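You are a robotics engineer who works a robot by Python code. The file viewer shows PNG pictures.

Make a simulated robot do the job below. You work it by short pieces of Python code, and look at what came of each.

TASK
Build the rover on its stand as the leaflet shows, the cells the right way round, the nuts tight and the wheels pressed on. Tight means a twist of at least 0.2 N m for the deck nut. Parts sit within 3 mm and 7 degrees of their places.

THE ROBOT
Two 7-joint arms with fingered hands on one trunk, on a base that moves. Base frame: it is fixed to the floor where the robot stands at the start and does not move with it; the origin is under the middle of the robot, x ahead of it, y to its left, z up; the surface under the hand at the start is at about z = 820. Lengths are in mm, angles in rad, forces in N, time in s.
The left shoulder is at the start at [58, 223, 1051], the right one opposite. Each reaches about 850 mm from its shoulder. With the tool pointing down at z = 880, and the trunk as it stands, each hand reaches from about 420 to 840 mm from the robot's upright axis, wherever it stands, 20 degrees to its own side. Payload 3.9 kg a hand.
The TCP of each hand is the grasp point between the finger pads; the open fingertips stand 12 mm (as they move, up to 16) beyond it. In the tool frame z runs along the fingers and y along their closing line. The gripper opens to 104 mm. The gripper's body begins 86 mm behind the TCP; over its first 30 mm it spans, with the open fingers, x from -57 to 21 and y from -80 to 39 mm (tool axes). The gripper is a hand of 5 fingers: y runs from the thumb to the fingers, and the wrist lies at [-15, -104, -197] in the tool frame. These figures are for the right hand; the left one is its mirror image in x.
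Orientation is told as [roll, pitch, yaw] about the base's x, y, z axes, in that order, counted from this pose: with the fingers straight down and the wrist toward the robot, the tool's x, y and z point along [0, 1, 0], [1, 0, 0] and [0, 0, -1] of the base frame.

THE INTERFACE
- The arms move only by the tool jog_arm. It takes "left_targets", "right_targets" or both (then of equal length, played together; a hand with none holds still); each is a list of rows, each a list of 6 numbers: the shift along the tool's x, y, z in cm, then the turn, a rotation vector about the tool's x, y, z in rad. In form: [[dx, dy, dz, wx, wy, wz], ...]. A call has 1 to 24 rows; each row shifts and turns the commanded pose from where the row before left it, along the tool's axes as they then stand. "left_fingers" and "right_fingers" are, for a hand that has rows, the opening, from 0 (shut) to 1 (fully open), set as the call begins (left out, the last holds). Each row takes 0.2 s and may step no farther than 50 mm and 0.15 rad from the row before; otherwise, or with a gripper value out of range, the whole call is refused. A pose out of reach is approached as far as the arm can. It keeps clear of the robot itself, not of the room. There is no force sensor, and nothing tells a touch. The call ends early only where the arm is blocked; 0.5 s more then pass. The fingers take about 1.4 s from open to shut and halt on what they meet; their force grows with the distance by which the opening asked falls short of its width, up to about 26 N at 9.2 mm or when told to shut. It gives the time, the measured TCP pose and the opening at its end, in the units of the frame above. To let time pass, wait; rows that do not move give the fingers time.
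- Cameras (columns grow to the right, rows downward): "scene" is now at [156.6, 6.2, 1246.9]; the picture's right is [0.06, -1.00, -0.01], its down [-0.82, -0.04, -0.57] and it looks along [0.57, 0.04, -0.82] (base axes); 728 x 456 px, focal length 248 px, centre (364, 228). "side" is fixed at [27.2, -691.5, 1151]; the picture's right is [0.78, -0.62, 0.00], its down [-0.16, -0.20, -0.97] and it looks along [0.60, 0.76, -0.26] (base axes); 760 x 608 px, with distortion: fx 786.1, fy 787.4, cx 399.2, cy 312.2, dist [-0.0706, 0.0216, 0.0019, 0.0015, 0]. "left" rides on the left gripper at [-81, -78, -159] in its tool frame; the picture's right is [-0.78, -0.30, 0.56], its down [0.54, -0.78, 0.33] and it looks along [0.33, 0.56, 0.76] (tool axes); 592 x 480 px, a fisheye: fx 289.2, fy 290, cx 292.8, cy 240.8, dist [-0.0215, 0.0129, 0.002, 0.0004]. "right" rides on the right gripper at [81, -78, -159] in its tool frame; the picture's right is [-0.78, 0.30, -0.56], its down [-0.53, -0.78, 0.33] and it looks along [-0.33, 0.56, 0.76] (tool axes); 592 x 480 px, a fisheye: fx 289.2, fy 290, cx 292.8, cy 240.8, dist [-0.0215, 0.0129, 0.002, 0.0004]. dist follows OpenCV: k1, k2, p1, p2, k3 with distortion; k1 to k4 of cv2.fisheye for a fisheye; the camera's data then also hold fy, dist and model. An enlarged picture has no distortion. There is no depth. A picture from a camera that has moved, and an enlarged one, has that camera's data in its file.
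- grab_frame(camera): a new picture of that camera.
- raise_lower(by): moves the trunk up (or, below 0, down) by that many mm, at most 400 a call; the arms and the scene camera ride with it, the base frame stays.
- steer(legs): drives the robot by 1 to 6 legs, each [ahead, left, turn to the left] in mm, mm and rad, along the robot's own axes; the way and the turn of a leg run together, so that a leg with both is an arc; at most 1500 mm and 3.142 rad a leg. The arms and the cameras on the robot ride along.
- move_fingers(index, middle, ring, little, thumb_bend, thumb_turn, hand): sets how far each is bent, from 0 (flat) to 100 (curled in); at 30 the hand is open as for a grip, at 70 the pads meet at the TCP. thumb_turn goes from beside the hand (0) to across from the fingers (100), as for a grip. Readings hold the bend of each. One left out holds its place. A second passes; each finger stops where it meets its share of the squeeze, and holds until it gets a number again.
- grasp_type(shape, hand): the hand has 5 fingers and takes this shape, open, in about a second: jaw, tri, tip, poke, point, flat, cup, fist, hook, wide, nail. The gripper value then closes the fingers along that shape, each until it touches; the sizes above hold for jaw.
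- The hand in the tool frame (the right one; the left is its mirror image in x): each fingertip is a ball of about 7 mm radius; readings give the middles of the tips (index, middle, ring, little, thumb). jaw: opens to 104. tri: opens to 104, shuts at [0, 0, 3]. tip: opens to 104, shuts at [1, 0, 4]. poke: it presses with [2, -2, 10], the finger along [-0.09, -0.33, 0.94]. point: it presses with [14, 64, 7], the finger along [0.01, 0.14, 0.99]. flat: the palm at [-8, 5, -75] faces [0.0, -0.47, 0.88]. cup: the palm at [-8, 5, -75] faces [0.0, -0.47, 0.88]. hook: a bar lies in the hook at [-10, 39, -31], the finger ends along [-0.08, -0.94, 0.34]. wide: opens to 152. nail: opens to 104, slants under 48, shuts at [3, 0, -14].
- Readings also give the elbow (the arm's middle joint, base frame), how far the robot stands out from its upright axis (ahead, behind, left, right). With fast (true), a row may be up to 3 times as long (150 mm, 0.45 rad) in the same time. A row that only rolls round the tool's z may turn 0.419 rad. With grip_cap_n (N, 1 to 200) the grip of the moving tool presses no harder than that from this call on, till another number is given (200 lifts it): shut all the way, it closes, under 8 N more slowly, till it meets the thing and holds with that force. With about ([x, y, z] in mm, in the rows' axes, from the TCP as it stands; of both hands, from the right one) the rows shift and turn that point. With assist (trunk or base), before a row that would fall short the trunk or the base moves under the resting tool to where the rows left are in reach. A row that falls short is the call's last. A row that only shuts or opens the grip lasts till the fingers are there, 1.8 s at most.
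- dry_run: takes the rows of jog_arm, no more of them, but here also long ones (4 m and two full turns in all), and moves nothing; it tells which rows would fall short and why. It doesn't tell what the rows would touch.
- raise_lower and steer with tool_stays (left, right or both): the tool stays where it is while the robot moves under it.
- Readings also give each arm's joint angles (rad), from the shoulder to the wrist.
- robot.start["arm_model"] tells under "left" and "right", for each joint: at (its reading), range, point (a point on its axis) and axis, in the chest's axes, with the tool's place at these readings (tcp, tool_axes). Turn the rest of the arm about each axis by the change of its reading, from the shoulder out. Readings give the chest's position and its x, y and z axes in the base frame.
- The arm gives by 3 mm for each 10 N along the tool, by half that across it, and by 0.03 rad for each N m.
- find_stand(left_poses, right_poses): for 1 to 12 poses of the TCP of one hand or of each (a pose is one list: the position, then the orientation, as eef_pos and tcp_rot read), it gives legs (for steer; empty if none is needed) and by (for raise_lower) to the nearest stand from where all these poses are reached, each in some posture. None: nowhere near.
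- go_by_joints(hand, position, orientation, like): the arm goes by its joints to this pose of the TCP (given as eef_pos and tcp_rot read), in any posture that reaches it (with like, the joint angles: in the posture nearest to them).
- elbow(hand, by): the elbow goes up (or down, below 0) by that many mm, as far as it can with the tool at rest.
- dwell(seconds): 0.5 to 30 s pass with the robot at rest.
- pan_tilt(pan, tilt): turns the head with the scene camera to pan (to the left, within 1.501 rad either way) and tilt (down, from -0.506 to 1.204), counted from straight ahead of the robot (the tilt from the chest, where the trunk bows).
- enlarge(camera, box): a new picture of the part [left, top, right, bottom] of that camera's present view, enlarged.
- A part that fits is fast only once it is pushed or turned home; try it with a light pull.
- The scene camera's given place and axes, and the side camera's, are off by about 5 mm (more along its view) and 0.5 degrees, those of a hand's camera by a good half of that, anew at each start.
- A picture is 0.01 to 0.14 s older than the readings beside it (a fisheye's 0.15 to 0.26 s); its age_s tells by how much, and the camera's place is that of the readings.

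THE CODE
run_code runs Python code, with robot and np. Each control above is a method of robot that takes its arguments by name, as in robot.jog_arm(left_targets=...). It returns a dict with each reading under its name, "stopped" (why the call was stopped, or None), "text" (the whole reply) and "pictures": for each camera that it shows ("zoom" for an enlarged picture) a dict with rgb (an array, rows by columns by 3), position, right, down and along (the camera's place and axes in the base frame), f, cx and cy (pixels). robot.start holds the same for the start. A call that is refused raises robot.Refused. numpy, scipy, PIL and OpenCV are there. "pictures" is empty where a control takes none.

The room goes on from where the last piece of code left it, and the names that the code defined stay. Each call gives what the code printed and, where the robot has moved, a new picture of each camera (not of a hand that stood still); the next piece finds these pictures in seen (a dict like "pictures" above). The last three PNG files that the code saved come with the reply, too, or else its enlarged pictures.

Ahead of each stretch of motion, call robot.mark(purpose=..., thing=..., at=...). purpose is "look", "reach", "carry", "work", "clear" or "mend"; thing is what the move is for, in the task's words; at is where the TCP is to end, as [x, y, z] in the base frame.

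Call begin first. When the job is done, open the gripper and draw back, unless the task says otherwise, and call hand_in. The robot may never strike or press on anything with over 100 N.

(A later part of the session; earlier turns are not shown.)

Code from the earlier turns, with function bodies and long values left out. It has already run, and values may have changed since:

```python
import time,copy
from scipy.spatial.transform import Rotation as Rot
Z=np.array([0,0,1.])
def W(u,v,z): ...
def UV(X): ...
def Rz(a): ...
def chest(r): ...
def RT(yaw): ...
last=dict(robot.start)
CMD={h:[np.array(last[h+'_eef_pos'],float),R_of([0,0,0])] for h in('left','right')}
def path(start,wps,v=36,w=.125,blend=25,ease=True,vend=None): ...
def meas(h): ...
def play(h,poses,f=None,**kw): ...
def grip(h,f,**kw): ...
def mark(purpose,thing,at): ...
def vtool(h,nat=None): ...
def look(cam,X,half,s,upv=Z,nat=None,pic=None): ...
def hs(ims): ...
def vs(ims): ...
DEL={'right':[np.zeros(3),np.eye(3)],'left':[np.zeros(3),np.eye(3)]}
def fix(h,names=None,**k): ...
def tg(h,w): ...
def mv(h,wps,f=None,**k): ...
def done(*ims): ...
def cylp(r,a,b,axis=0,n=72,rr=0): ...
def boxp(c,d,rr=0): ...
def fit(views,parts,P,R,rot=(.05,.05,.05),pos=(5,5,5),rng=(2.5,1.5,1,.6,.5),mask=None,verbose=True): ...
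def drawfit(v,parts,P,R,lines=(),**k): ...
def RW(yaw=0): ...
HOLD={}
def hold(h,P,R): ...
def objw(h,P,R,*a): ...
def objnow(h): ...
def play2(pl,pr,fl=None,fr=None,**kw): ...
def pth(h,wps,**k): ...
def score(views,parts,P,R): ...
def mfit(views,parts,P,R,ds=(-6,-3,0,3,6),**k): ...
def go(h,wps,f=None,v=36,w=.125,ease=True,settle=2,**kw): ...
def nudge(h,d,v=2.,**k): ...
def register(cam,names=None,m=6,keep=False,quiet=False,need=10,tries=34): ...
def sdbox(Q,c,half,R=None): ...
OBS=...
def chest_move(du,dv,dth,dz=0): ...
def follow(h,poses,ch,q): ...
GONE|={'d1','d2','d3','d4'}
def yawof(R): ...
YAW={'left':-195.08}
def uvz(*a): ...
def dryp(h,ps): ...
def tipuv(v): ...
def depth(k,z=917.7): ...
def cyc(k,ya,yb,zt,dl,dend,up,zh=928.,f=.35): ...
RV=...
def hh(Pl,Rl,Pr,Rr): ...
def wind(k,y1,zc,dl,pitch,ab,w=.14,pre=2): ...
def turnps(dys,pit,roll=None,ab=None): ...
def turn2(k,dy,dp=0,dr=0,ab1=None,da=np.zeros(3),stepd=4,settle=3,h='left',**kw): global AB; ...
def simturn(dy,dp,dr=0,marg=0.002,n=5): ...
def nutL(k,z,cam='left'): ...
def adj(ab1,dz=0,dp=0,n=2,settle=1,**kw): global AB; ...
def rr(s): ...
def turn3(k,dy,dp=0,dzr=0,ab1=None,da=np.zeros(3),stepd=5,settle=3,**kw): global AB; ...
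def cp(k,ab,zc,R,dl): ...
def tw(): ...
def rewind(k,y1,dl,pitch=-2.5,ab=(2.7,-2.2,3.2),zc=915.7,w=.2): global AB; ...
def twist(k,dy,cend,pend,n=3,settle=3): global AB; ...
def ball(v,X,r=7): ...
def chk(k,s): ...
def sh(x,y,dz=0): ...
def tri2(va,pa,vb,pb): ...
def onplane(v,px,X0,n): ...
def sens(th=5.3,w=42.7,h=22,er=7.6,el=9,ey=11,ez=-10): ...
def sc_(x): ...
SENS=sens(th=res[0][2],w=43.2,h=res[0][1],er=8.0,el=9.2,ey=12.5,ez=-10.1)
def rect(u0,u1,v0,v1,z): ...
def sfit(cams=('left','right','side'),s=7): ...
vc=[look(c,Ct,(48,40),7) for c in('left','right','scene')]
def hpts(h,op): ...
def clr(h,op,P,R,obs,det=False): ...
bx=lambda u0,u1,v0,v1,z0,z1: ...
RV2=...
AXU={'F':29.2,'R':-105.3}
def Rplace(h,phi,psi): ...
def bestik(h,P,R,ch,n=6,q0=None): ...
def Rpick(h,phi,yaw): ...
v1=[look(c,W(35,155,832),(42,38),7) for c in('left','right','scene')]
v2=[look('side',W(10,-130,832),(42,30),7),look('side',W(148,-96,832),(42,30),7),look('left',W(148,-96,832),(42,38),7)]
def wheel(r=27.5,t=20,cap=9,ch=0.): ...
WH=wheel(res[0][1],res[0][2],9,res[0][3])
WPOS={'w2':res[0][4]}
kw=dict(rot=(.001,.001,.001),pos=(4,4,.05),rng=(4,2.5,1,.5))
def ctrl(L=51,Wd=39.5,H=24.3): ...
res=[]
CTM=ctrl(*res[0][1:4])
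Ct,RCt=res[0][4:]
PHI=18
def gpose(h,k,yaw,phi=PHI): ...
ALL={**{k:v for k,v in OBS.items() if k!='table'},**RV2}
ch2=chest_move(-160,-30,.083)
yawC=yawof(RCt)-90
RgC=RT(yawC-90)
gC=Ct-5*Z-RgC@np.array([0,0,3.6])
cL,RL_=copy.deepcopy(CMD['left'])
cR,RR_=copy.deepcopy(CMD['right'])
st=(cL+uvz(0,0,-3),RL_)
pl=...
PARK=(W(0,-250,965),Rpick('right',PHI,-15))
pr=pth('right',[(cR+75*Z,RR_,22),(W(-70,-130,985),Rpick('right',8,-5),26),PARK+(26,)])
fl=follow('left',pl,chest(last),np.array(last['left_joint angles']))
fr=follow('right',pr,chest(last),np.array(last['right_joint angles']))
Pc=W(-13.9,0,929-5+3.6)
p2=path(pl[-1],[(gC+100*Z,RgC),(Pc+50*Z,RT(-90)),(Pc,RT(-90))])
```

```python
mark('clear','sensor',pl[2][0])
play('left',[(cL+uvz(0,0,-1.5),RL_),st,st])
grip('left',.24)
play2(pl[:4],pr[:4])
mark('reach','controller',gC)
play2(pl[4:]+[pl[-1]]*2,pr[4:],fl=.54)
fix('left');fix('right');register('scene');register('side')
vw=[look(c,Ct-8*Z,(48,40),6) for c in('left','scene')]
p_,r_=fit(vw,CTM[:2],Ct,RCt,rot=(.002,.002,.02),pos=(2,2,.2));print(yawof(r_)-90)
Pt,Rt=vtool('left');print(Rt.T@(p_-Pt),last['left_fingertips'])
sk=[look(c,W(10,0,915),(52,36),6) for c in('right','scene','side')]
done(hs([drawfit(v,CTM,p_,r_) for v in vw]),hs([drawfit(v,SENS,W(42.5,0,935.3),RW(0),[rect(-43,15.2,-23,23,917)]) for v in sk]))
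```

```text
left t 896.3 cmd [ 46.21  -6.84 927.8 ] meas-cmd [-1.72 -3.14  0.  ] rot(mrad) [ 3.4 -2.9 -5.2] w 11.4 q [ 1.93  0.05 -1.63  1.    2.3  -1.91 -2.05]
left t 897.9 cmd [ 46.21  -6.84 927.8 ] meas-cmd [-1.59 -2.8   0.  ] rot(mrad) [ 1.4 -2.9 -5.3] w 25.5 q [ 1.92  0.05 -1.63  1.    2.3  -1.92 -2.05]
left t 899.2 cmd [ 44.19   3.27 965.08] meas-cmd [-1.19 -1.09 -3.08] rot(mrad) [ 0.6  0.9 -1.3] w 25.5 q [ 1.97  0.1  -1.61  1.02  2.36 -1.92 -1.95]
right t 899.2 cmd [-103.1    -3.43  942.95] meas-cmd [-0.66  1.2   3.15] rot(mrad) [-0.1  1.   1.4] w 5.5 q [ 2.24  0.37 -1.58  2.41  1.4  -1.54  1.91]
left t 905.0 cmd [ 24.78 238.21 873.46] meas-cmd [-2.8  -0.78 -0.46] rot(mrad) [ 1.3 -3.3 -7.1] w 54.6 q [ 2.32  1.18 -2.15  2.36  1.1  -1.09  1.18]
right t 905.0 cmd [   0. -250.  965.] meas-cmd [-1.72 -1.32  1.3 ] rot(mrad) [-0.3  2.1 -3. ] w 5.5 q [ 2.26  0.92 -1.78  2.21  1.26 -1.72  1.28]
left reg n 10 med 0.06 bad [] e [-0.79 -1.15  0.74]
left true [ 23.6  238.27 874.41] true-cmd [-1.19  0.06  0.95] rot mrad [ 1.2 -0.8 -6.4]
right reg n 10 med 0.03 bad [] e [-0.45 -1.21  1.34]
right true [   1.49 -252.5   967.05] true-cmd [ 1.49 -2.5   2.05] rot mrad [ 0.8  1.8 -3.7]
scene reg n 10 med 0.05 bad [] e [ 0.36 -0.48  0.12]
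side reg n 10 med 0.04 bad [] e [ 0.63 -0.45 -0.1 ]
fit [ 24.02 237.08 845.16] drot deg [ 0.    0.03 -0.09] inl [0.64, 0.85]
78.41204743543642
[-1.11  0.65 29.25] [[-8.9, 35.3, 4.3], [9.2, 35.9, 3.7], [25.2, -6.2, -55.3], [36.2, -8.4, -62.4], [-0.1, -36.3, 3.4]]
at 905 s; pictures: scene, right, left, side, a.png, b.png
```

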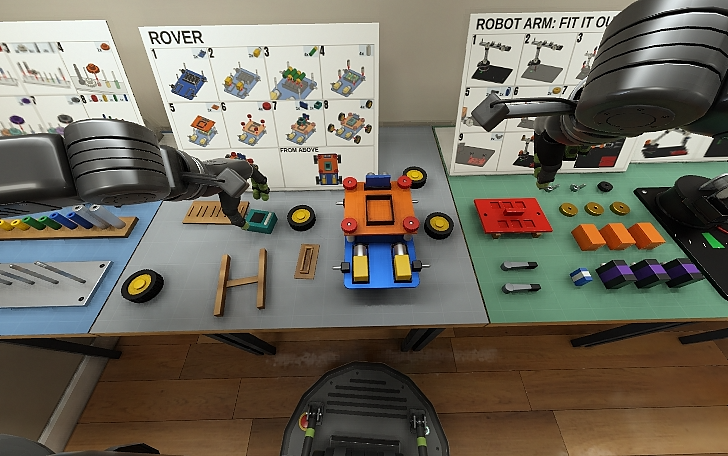

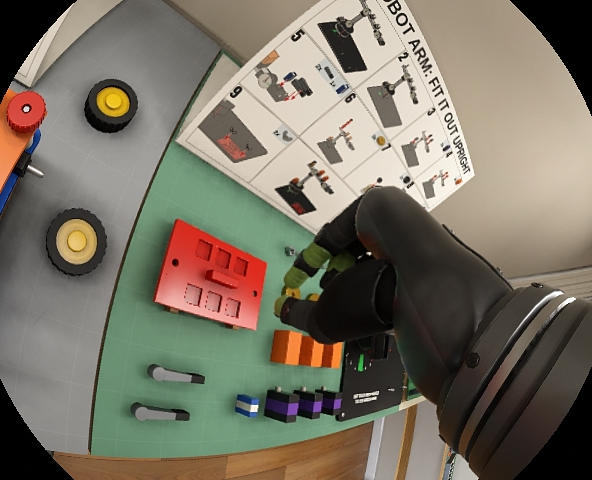

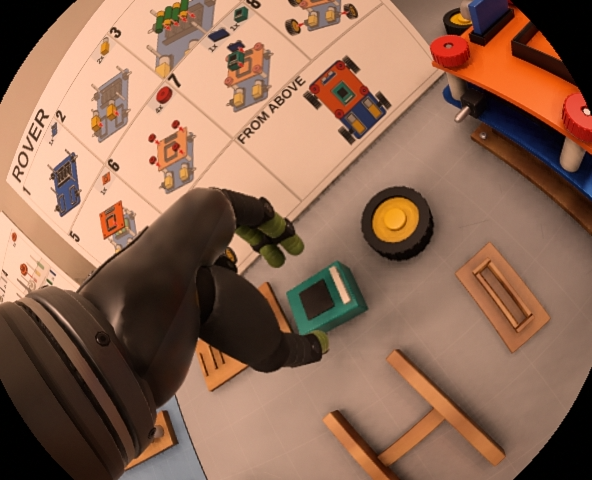

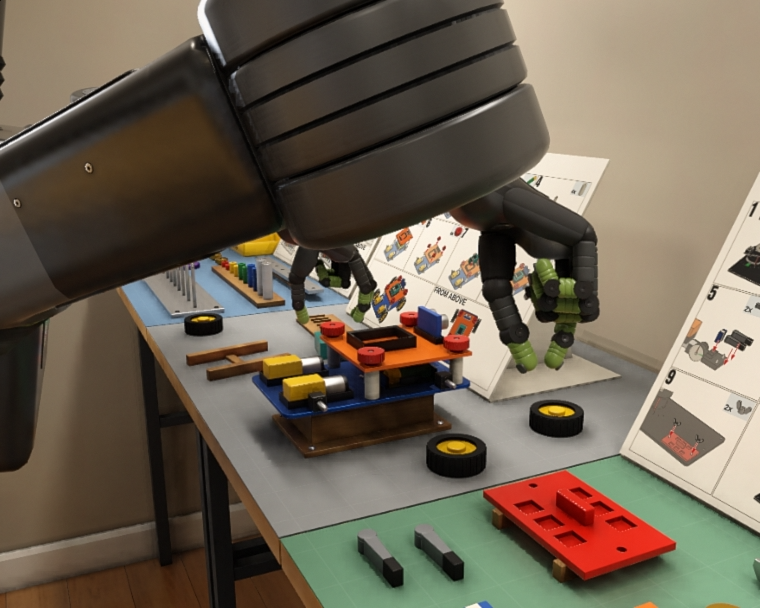

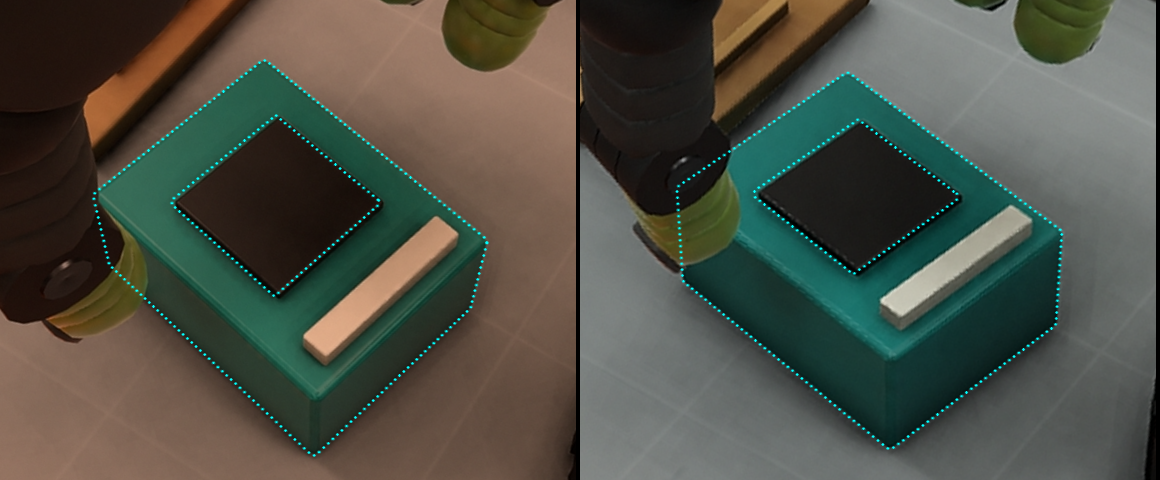

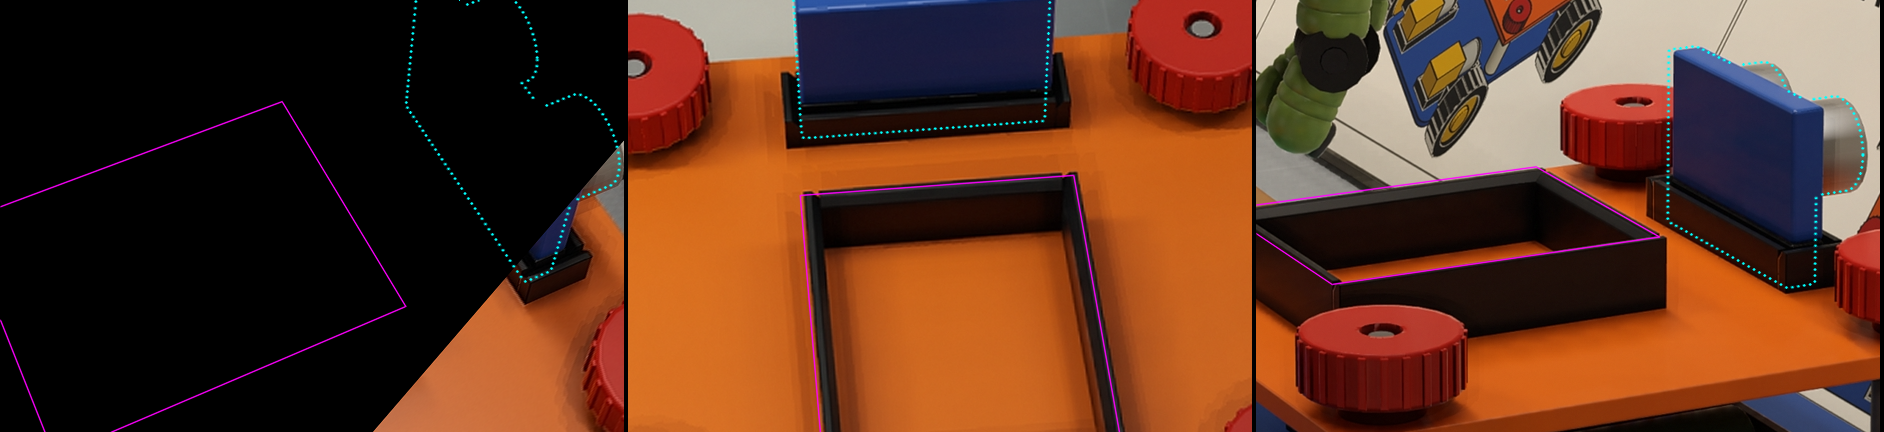

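```python
Ct,RCt=p_.copy(),r_.copy()
sk=[look(c,W(-14,0,912),(44,36),7) for c in('scene','side')]
res=[]
for L in(57.4,58,58.6):
  for Wd in(45.4,46,46.6):
    M=[boxp((0,0,-6),(L,Wd,12))];a,b=fit(sk,M,W(-13.3,0,917),RW(0),rot=(.002,.002,.02),pos=(2,2,.3),verbose=False,rng=(1.5,.7));res.append((score(sk,M,a,b),L,Wd,a,b))
res.sort(key=lambda b:-b[0])
for b in res[:3]: print(round(b[0],1),b[1:3],UV(b[3]),yawof(b[4])-90)
SOCK=[boxp((0,0,-6),(res[0][1],res[0][2],12))];Pk,Rk=res[0][3:]
ims=[]
for k,u in AXU.items():
  for s in(1,-1):
    cams=['scene']+(['side'] if s<0 else [])+(['right'] if (k,s)==('F',-1) else [])+(['left'] if (k,s)==('F',1) else [])
    for c in cams:
        v=look(c,W(u,s*70,879),(16,14),14);ims.append(drawfit(v,[cylp(3,65,79,1)*[1,s,1]],W(u+.6,0,879),RW(0)))
done(hs([drawfit(v,SOCK,Pk,Rk) for v in sk]),vs([hs(ims[:4]),hs(ims[4:])]))
```

```text
38.2 (58, 46) [-13.04  -0.9  917.  ] 0.18692827323678785
38.1 (58, 46.6) [-13.01  -0.72 916.95] -0.02384804355509118
38.0 (57.4, 46.6) [-13.3   -0.84 917.  ] -0.224969146552354
at 905 s; pictures: a.png, b.png
```

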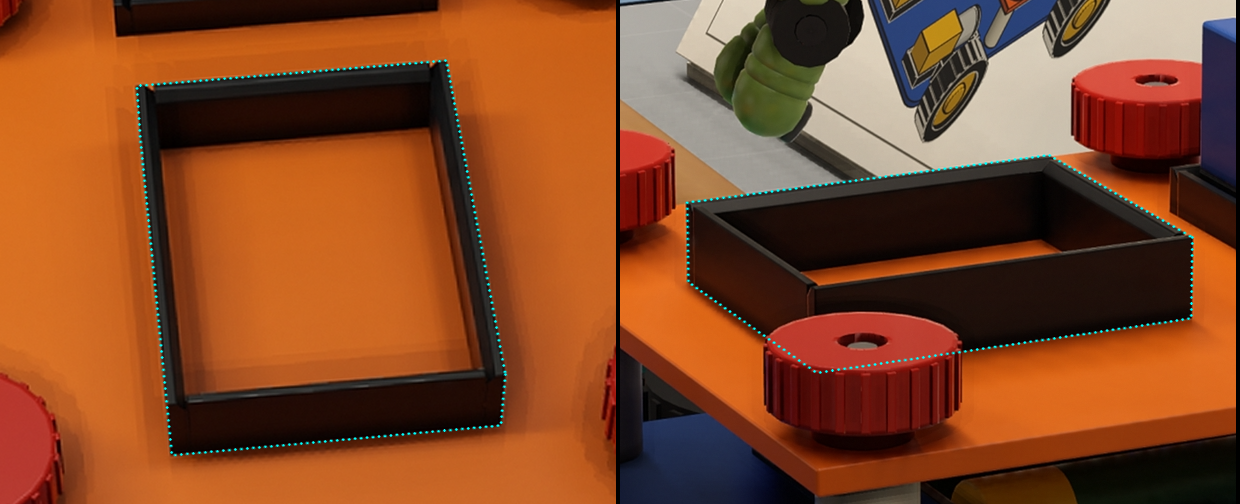

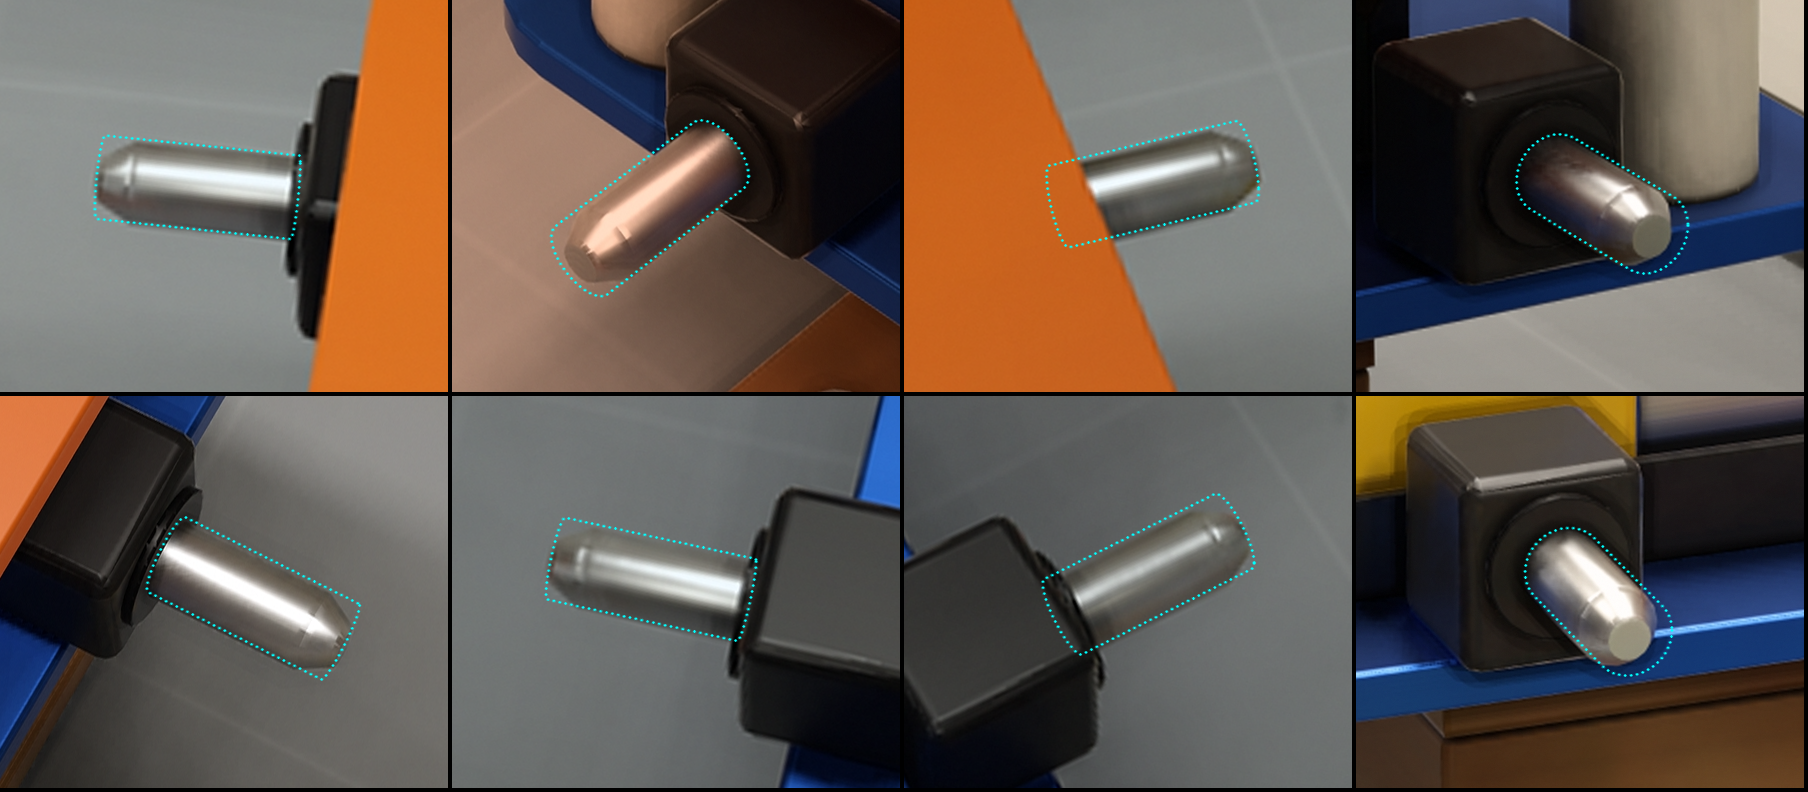

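```python
AXU={'F':29.8,'R':-104.7}
gC=W(*UV(Ct)[:2],844.9-4.8)-RgC@np.array([0,0,3.8])
mv('left',[(gC+8*Z,RgC,10),(gC+.6*Z,RgC,4)],settle=1)
grip('left',0,grip_cap_n=16);print(last['left_fingertips']);GONE.add('ct') if isinstance(GONE,set) else GONE.append('ct')
fix('left');register('scene',quiet=True)
vw=[look(c,Ct-8*Z,(48,40),6) for c in('left','scene')]
p_,r_=fit(vw,CTM[:2],Ct,RCt,rot=(.03,.03,.03),pos=(2,2,1));hold('left',p_,r_)
done(hs([drawfit(v,CTM,p_,r_) for v in vw]))
```

```text
left t 906.5 cmd [ 25.21 237.03 843.55] meas-cmd [-1.37 -1.54 -0.95] rot(mrad) [ 3.5  0.7 -4.5] w 54.6 q [ 2.22  1.18 -2.14  2.36  0.99 -1.07  1.24]
left t 907.9 cmd [ 25.21 237.03 843.55] meas-cmd [-1.28 -1.52 -0.75] rot(mrad) [ 3.5  0.7 -4.5] w 37.3 q [ 2.22  1.18 -2.14  2.36  0.99 -1.07  1.24]
[[-9.6, 25.5, 3.4], [9.1, 24.4, 3.1], [25.3, -6.7, -57.4], [35.7, -8.3, -62.3], [0.0, -25.1, 3.1]]
left reg n 10 med 0.06 bad [] e [-0.16 -1.47  0.93]
left true [ 24.88 237.14 843.86] true-cmd [-0.34  0.11  0.31] rot mrad [ 2.3 -0.  -4.5]
fit [ 23.44 237.39 845.06] drot deg [-0.    0.8   0.76] inl [0.41, 0.58]
in tool [-0.04 -1.45 -1.19]
at 908 s; pictures: scene, left, side, a.png
```

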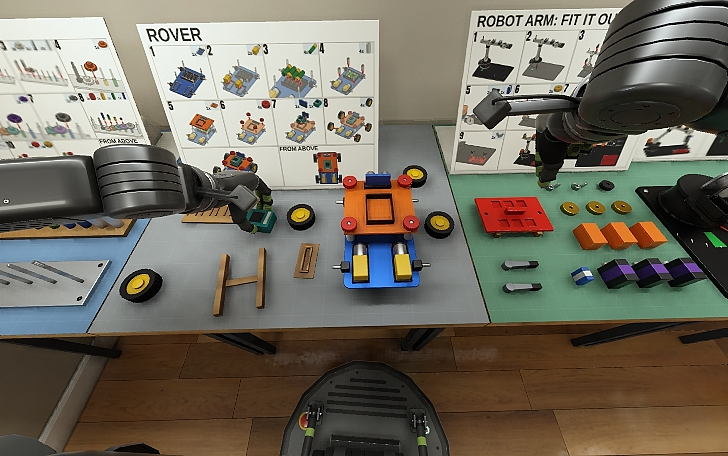

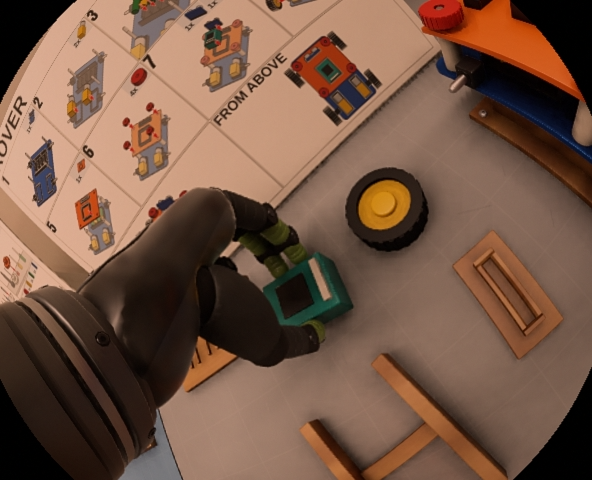

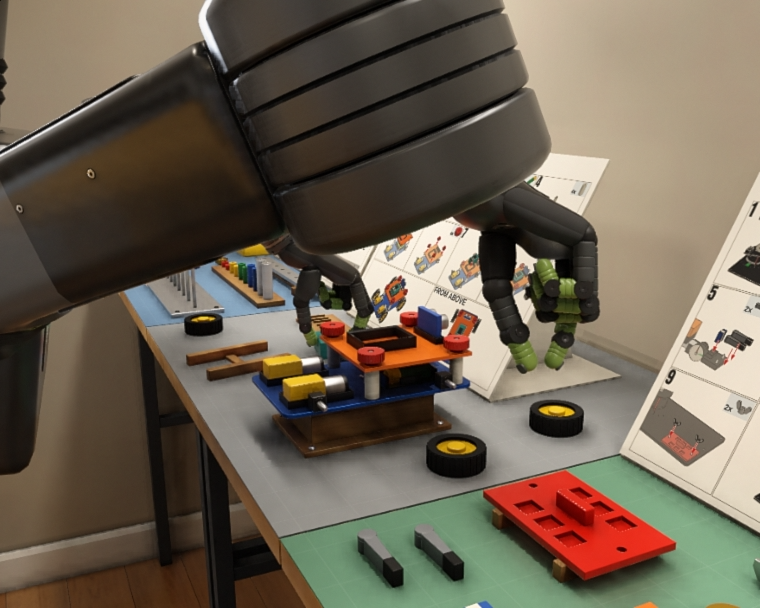

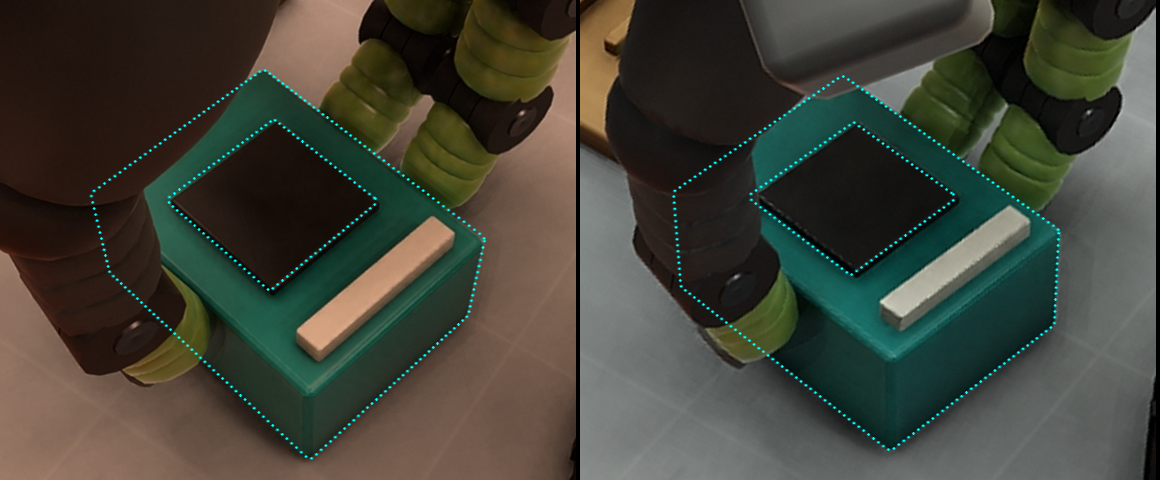

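```python
Ck=W(-13.05,-.8,929);RCk=RW(0)
hold('left',p_,RCt@Rz(np.radians(.6)))
c0,R0=CMD['left'];Pg,Rg=objw('left',Ck,RCk)
ps=pth('left',[(c0+uvz(0,0,45),R0,18),(W(8,160,965),RT(-40)),objw('left',Ck+uvz(0,25,44),RCk@Rz(.1)),objw('left',Ck+34*Z,RCk,20),objw('left',Ck+20*Z,RCk,10)],w=.13)
print(len(ps),dryp('left',ps))
CB=np.vstack([boxp((0,0,-12),(52,40,24)),np.array([[x,y,-24] for x in np.linspace(-26,26,7) for y in np.linspace(-20,20,5)])])
RV3={k:v for k,v in RV2.items() if k!='ctrl'}
def oclr(Pts,p,R,h,obs):
    hp,hr=HOLD[h];Q=UV(p+R@hp+Pts@(R@hr).T);return min((round(float(sdbox(Q,*o).min()),1),k) for k,o in obs.items())
ok=True
for p,R in ps:
    a=clr('left',39,p,R,{**OBS,**RV3});b=oclr(CB,p,R,'left',RV3);print(UV(p).round(),a,b,hh(p,R,*meas('right'))[0]);ok&=a[0]>4 and b[0]>4
if ok:
    mark('carry','controller',Pg)
    play('left',ps+[ps[-1]]*2);YAW['left']=-90
    def cfit(cams=('left','scene','side')):
        fix('left')
        for c in cams[1:]: register(c,quiet=True)
        p0,r0=objnow('left');vw=[look(c,p0-16*Z,(44,38),7) for c in cams]
        p,r=mfit(vw,CTM,p0,r0,ds=(-1,0,1),rot=(.05,.05,.05));print(last['left_fingertips'])
        print(np.degrees(Rot.from_matrix(RCk.T@r).as_rotvec()),'foot',UV(p-24*r[:,2]),'pred',UV(p0-24*r0[:,2]))
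        return p,r,vw
    p_,r_,vw=cfit();skr=rect(-42.05,15.95,-23.8,22.2,917)
    done(hs([drawfit(v,CTM,p_,r_,[skr]) for v in vw]))
else: done()
```

```text
in tool [-0.04 -1.45 -1.19]
17 every row is in reach
[ 25. 237. 849.] (16.7, 'table', 'fc9') (129.6, 'ax11') 244.1
[ 25. 237. 865.] (32.6, 'table', 'fc9') (128.1, 'ax11') 239.4
[ 25. 235. 883.] (50.4, 'table', 'fc9') (125.6, 'ax11') 233.0
[ 22. 223. 902.] (69.0, 'table', 'fc9') (112.9, 'ax11') 229.5
[ 18. 204. 921.] (88.2, 'table', 'fc9') (93.5, 'ax11') 226.4
[ 14. 185. 940.] (89.2, 'ax11', 'fc-12') (79.0, 'ax11') 222.6
[ 10. 165. 957.] (78.9, 'nFL', 'fc-12') (72.0, 'ax11') 220.7
[  6. 144. 965.] (64.7, 'nFL', 'fc-12') (63.3, 'deck') 205.9
[  2. 121. 967.] (51.7, 'nFL', 'fc-12') (46.9, 'nRL') 182.3
[ -1.  99. 968.] (44.1, 'nFL', 'fc9') (34.6, 'nRL') 159.4
[ -4.  77. 969.] (43.7, 'sens', 'fc9') (28.9, 'nRL') 137.4
[ -8.  54. 970.] (37.9, 'sens', 'fc9') (29.1, 'nRL') 115.7
[-11.  32. 970.] (41.0, 'sens', 'fc9') (24.7, 'sens') 95.5
[-12.  12. 967.] (38.3, 'sock', 'fc-12') (26.0, 'sens') 80.8
[-13.   1. 959.] (30.6, 'sock', 'fc-12') (19.3, 'sock') 76.3
[-13.  -2. 951.] (22.3, 'sock', 'fc-12') (10.8, 'sock') 79.2
[-13.  -2. 947.] (19.2, 'sock', 'fc-12') (7.6, 'sock') 81.1
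left t 912.0 cmd [-12.68  -2.37 947.49] meas-cmd [-2.25 -2.92 -3.99] rot(mrad) [-4.5  0.7 -8.5] w 35.3 q [ 2.1   0.58 -1.71  1.91  2.02 -0.9  -0.25]
left reg n 9 med 0.04 bad [] e [-1.74  0.37  2.38]
left true [-13.42  -5.13 946.31] true-cmd [-0.74 -2.76 -1.19] rot mrad [-3.3  0.6 -8.1]
fit [-13.52  -5.31 947.59] drot deg [ 0. -0. -0.] inl [0.57, 0.62, 0.43]
[[-9.1, 25.2, 3.9], [9.1, 24.4, 3.1], [25.4, -3.8, -66.6], [37.3, -4.7, -71.5], [0.0, -25.1, 3.1]]
[ 1.03 -0.37 -0.57] foot [-13.37  -4.89 923.59] pred [-13.47  -3.8  923.49]
at 912 s; pictures: scene, left, side, a.png
```

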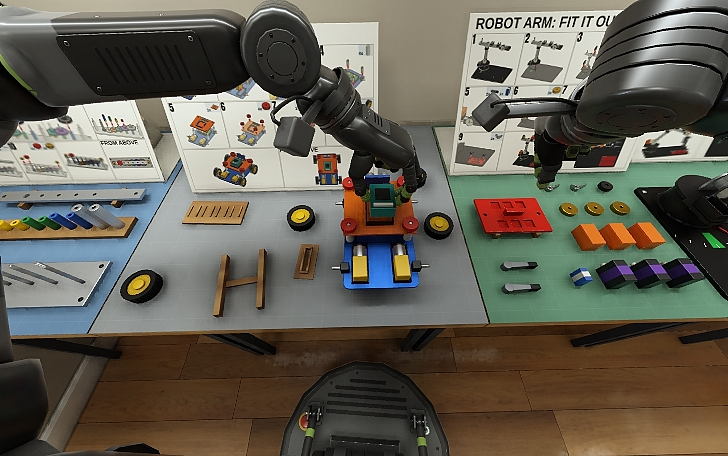

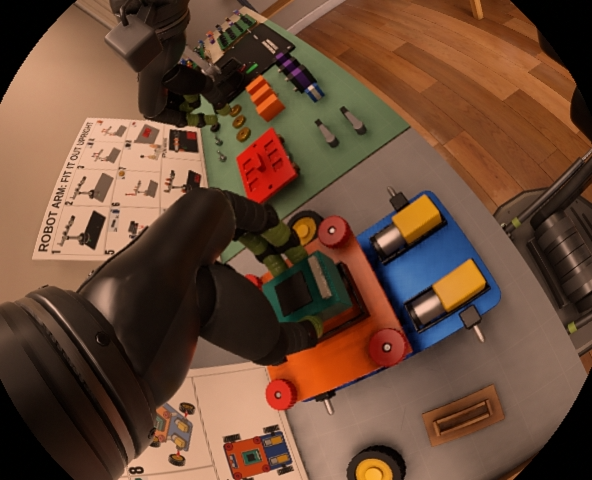

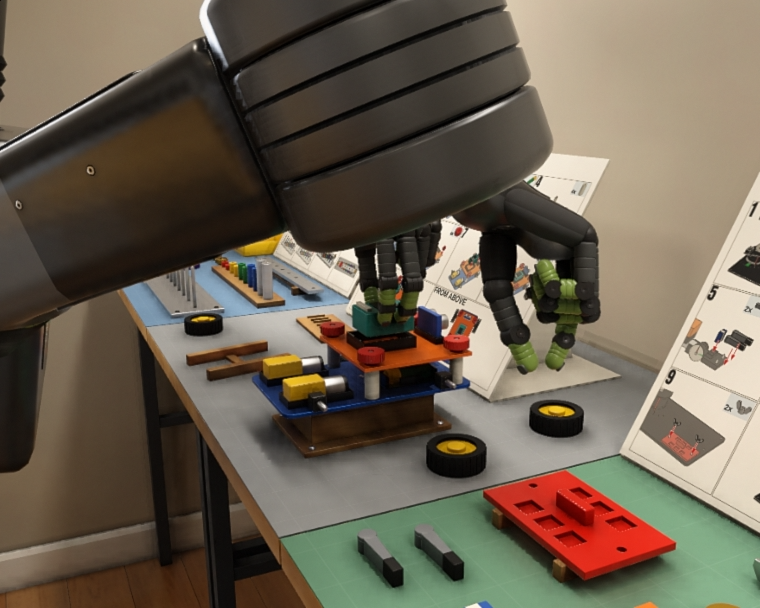

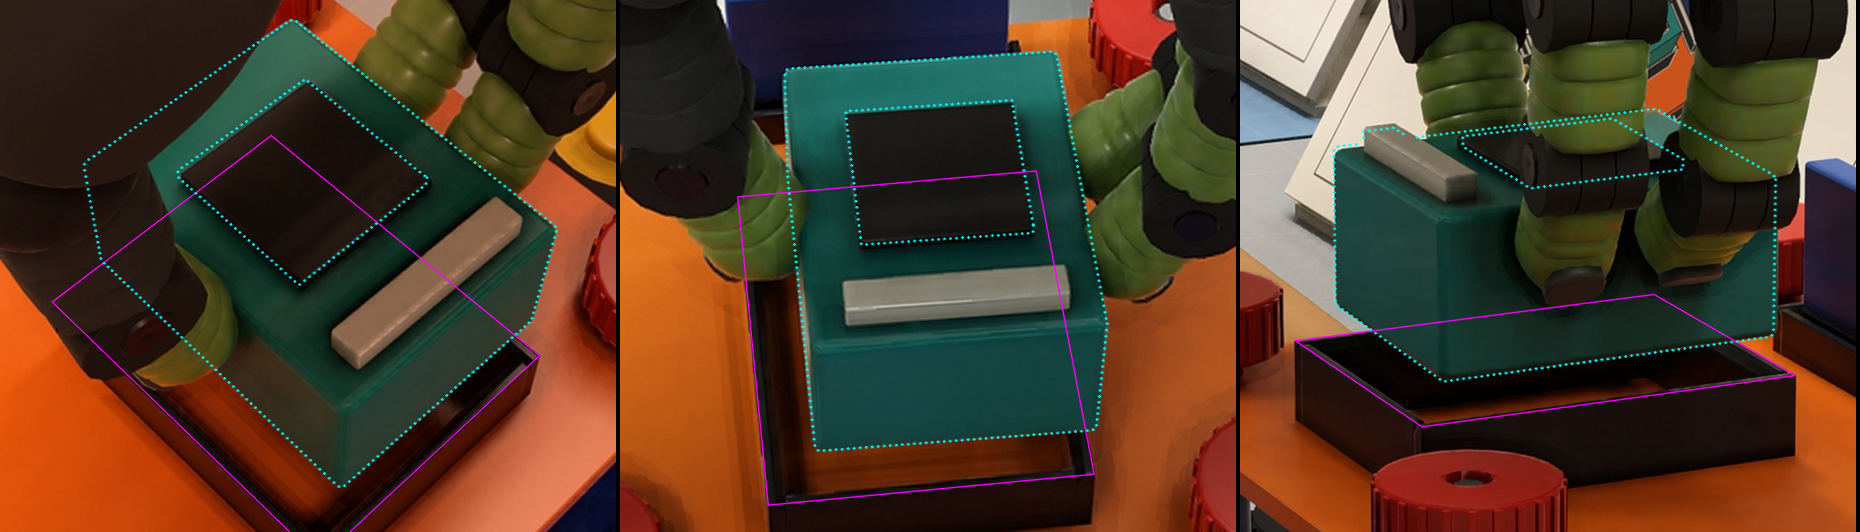

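```python
hold('left',p_,r_)
mv('left',[objw('left',Ck+uvz(0,-.8,13.3),RCk,2.5)])
p_,r_,vw=cfit()
done(hs([drawfit(v,CTM,p_,r_,[skr]) for v in vw]))
```

```text
in tool [-0.1   0.2  -1.28]
left t 913.5 cmd [-12.22   1.33 942.2 ] meas-cmd [-3.63 -0.46 -0.2 ] rot(mrad) [-2.5 -3.6 -6.4] w 35.3 q [ 2.09  0.6  -1.71  1.93  2.01 -0.88 -0.24]
left reg n 9 med 0.03 bad [] e [-0.48 -0.36  1.26]
left true [-13.09  -0.3  943.38] true-cmd [-0.87 -1.63  1.18] rot mrad [-1.6 -3.9 -6.9]
fit [-13.22  -0.45 944.77] drot deg [0.01 0.   0.  ] inl [0.57, 0.59, 0.39]
[[-9.1, 25.2, 3.9], [9.1, 24.4, 3.1], [25.4, -3.8, -66.6], [37.3, -4.7, -71.5], [0.0, -25.1, 3.1]]
[ 0.2  -0.24  0.07] foot [-13.12  -0.37 920.77] pred [-13.08  -0.43 920.67]
at 914 s; pictures: scene, left, side, a.png
```

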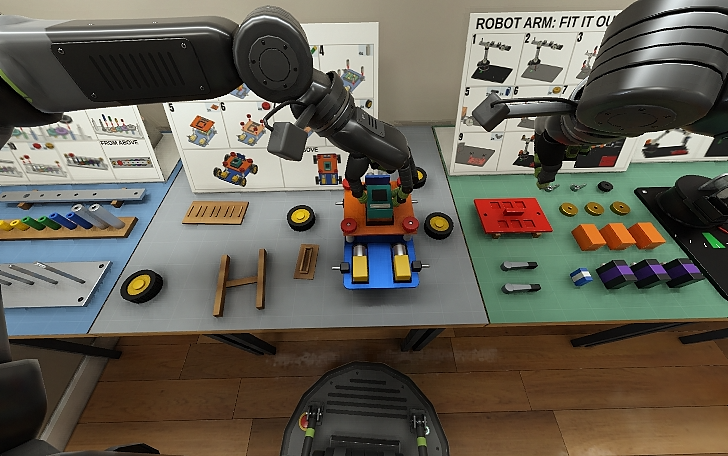

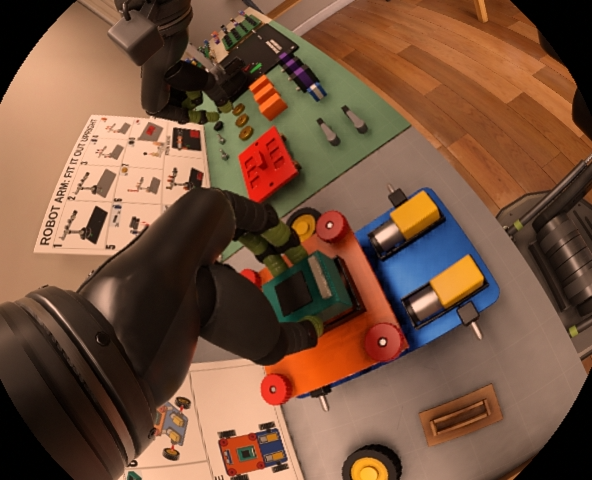

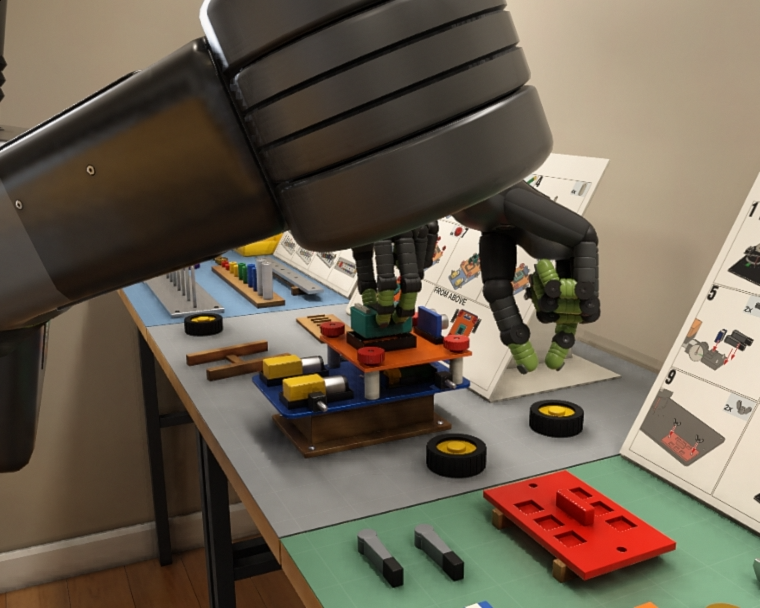

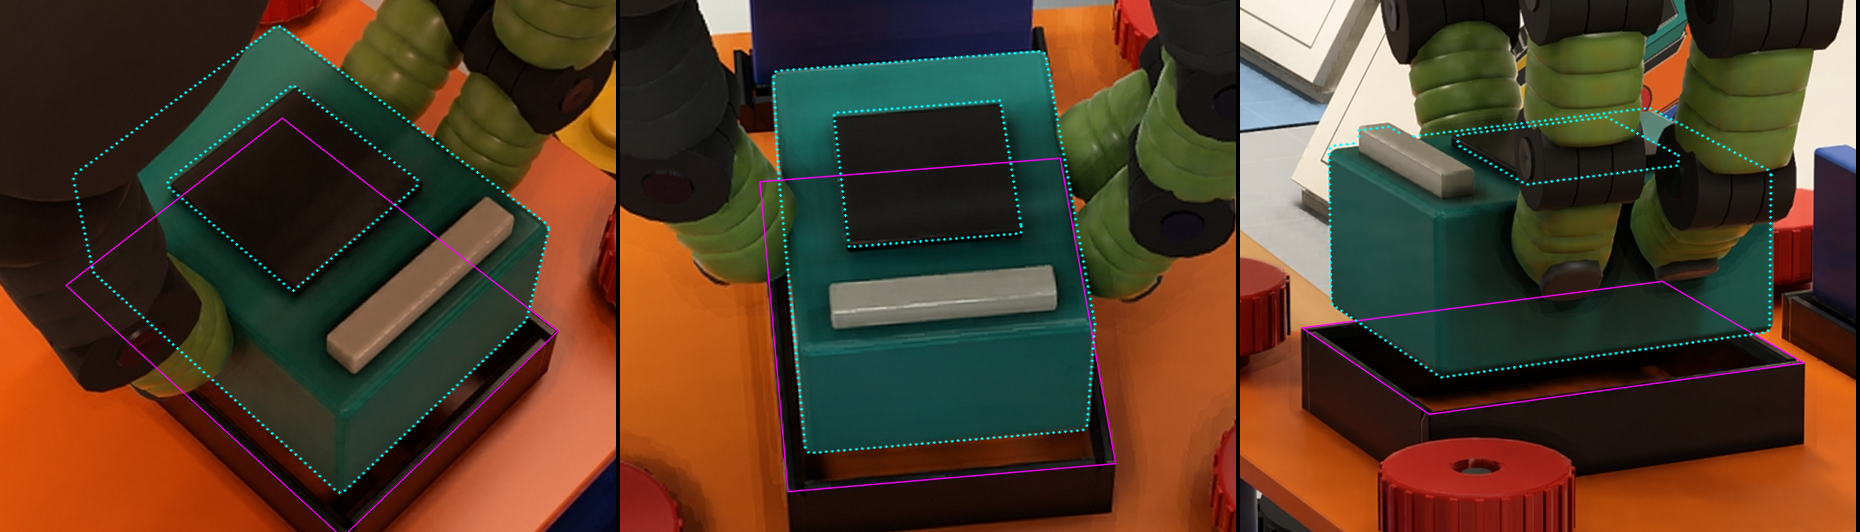

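```python
nudge('left',uvz(0,-.2,-13.5),v=2.5)
p_,r_,vw=cfit()
done(hs([drawfit(v,CTM,p_,r_,[skr]) for v in vw]))
```

```text
left t 915.4 cmd [-12.22   1.13 928.7 ] meas-cmd [-4.45 -2.59 -0.  ] rot(mrad) [-2.5 -3.6 -6.4] w 35.0 q [ 2.06  0.6  -1.72  1.94  1.98 -0.85 -0.24]
left reg n 8 med 0.04 bad [] e [-0.72  0.41  0.51]
left true [-13.61  -0.92 929.52] true-cmd [-1.39 -2.05  0.81] rot mrad [-0.9 -3.4 -8.1]
fit [-14.07  -1.01 930.48] drot deg [-0.07 -0.11 -0.02] inl [0.4, 0.65, 0.16]
[[-9.1, 25.2, 3.9], [9.0, 24.3, 3.1], [25.4, -3.8, -66.6], [37.3, -4.7, -71.5], [0.0, -25.1, 3.1]]
[ 0.31 -2.19  1.05] foot [-13.15  -0.87 906.5 ] pred [-13.61  -1.04 906.8 ]
at 915 s; pictures: scene, left, side, a.png
```

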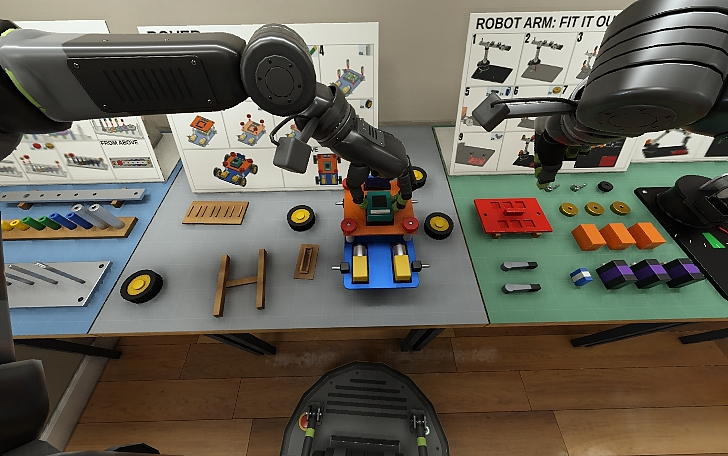

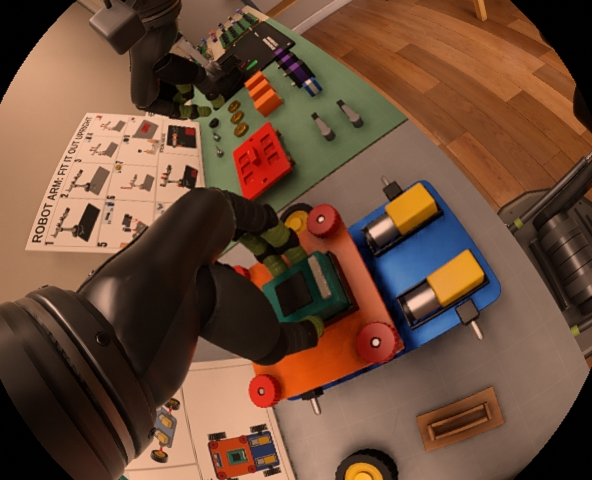

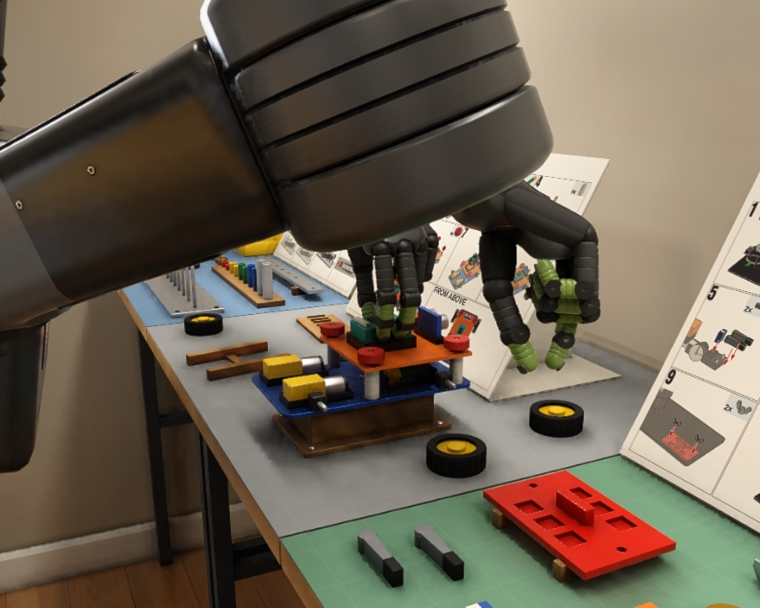

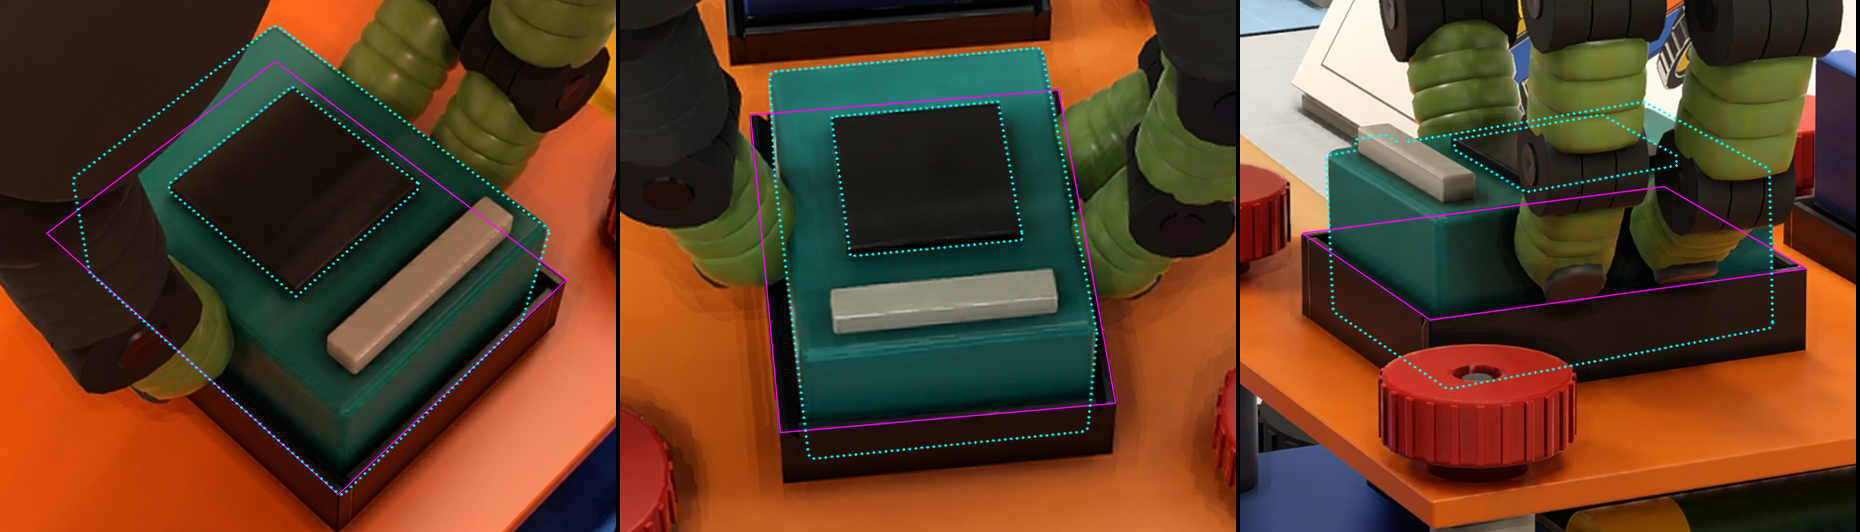

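```python
cC,RC_=copy.deepcopy(CMD['left'])
mark('work','controller',cC-2*Z)
go('left',[(cC+uvz(.3,.1,-7.2),RC_,1.5)],ease=False,settle=3)
fix('left');register('scene',quiet=True);register('side',quiet=True);print(last['left_fingertips'])
vw=[look(c,Ck-14*Z,(44,38),7) for c in('left','scene','side')]
CTT=[boxp((0,0,-5.5),(51.5,39.5,11),.8)]+CTM[1:]
done(hs([drawfit(v,CTT,Ck,RCk,[skr]) for v in vw]))
```

```text
left t 917.1 cmd [-11.92   1.23 921.5 ] meas-cmd [-3.22 -3.18  6.  ] rot(mrad) [-5.5 -1.7 -3.5] w 31.6 q [ 2.05  0.6  -1.72  1.93  1.97 -0.85 -0.24]
left reg n 8 med 0.12 bad [] e [-1.25 -0.11  0.88]
left true [-12.25  -2.07 927.77] true-cmd [-0.34 -3.29  6.27] rot mrad [-6.7  1.8 -3.1]
[[-8.2, 20.8, 3.4], [9.4, 21.2, 2.7], [25.4, -3.8, -66.6], [36.9, -6.1, -71.8], [0.3, -23.1, 1.6]]
at 918 s; pictures: scene, left, side, a.png
```

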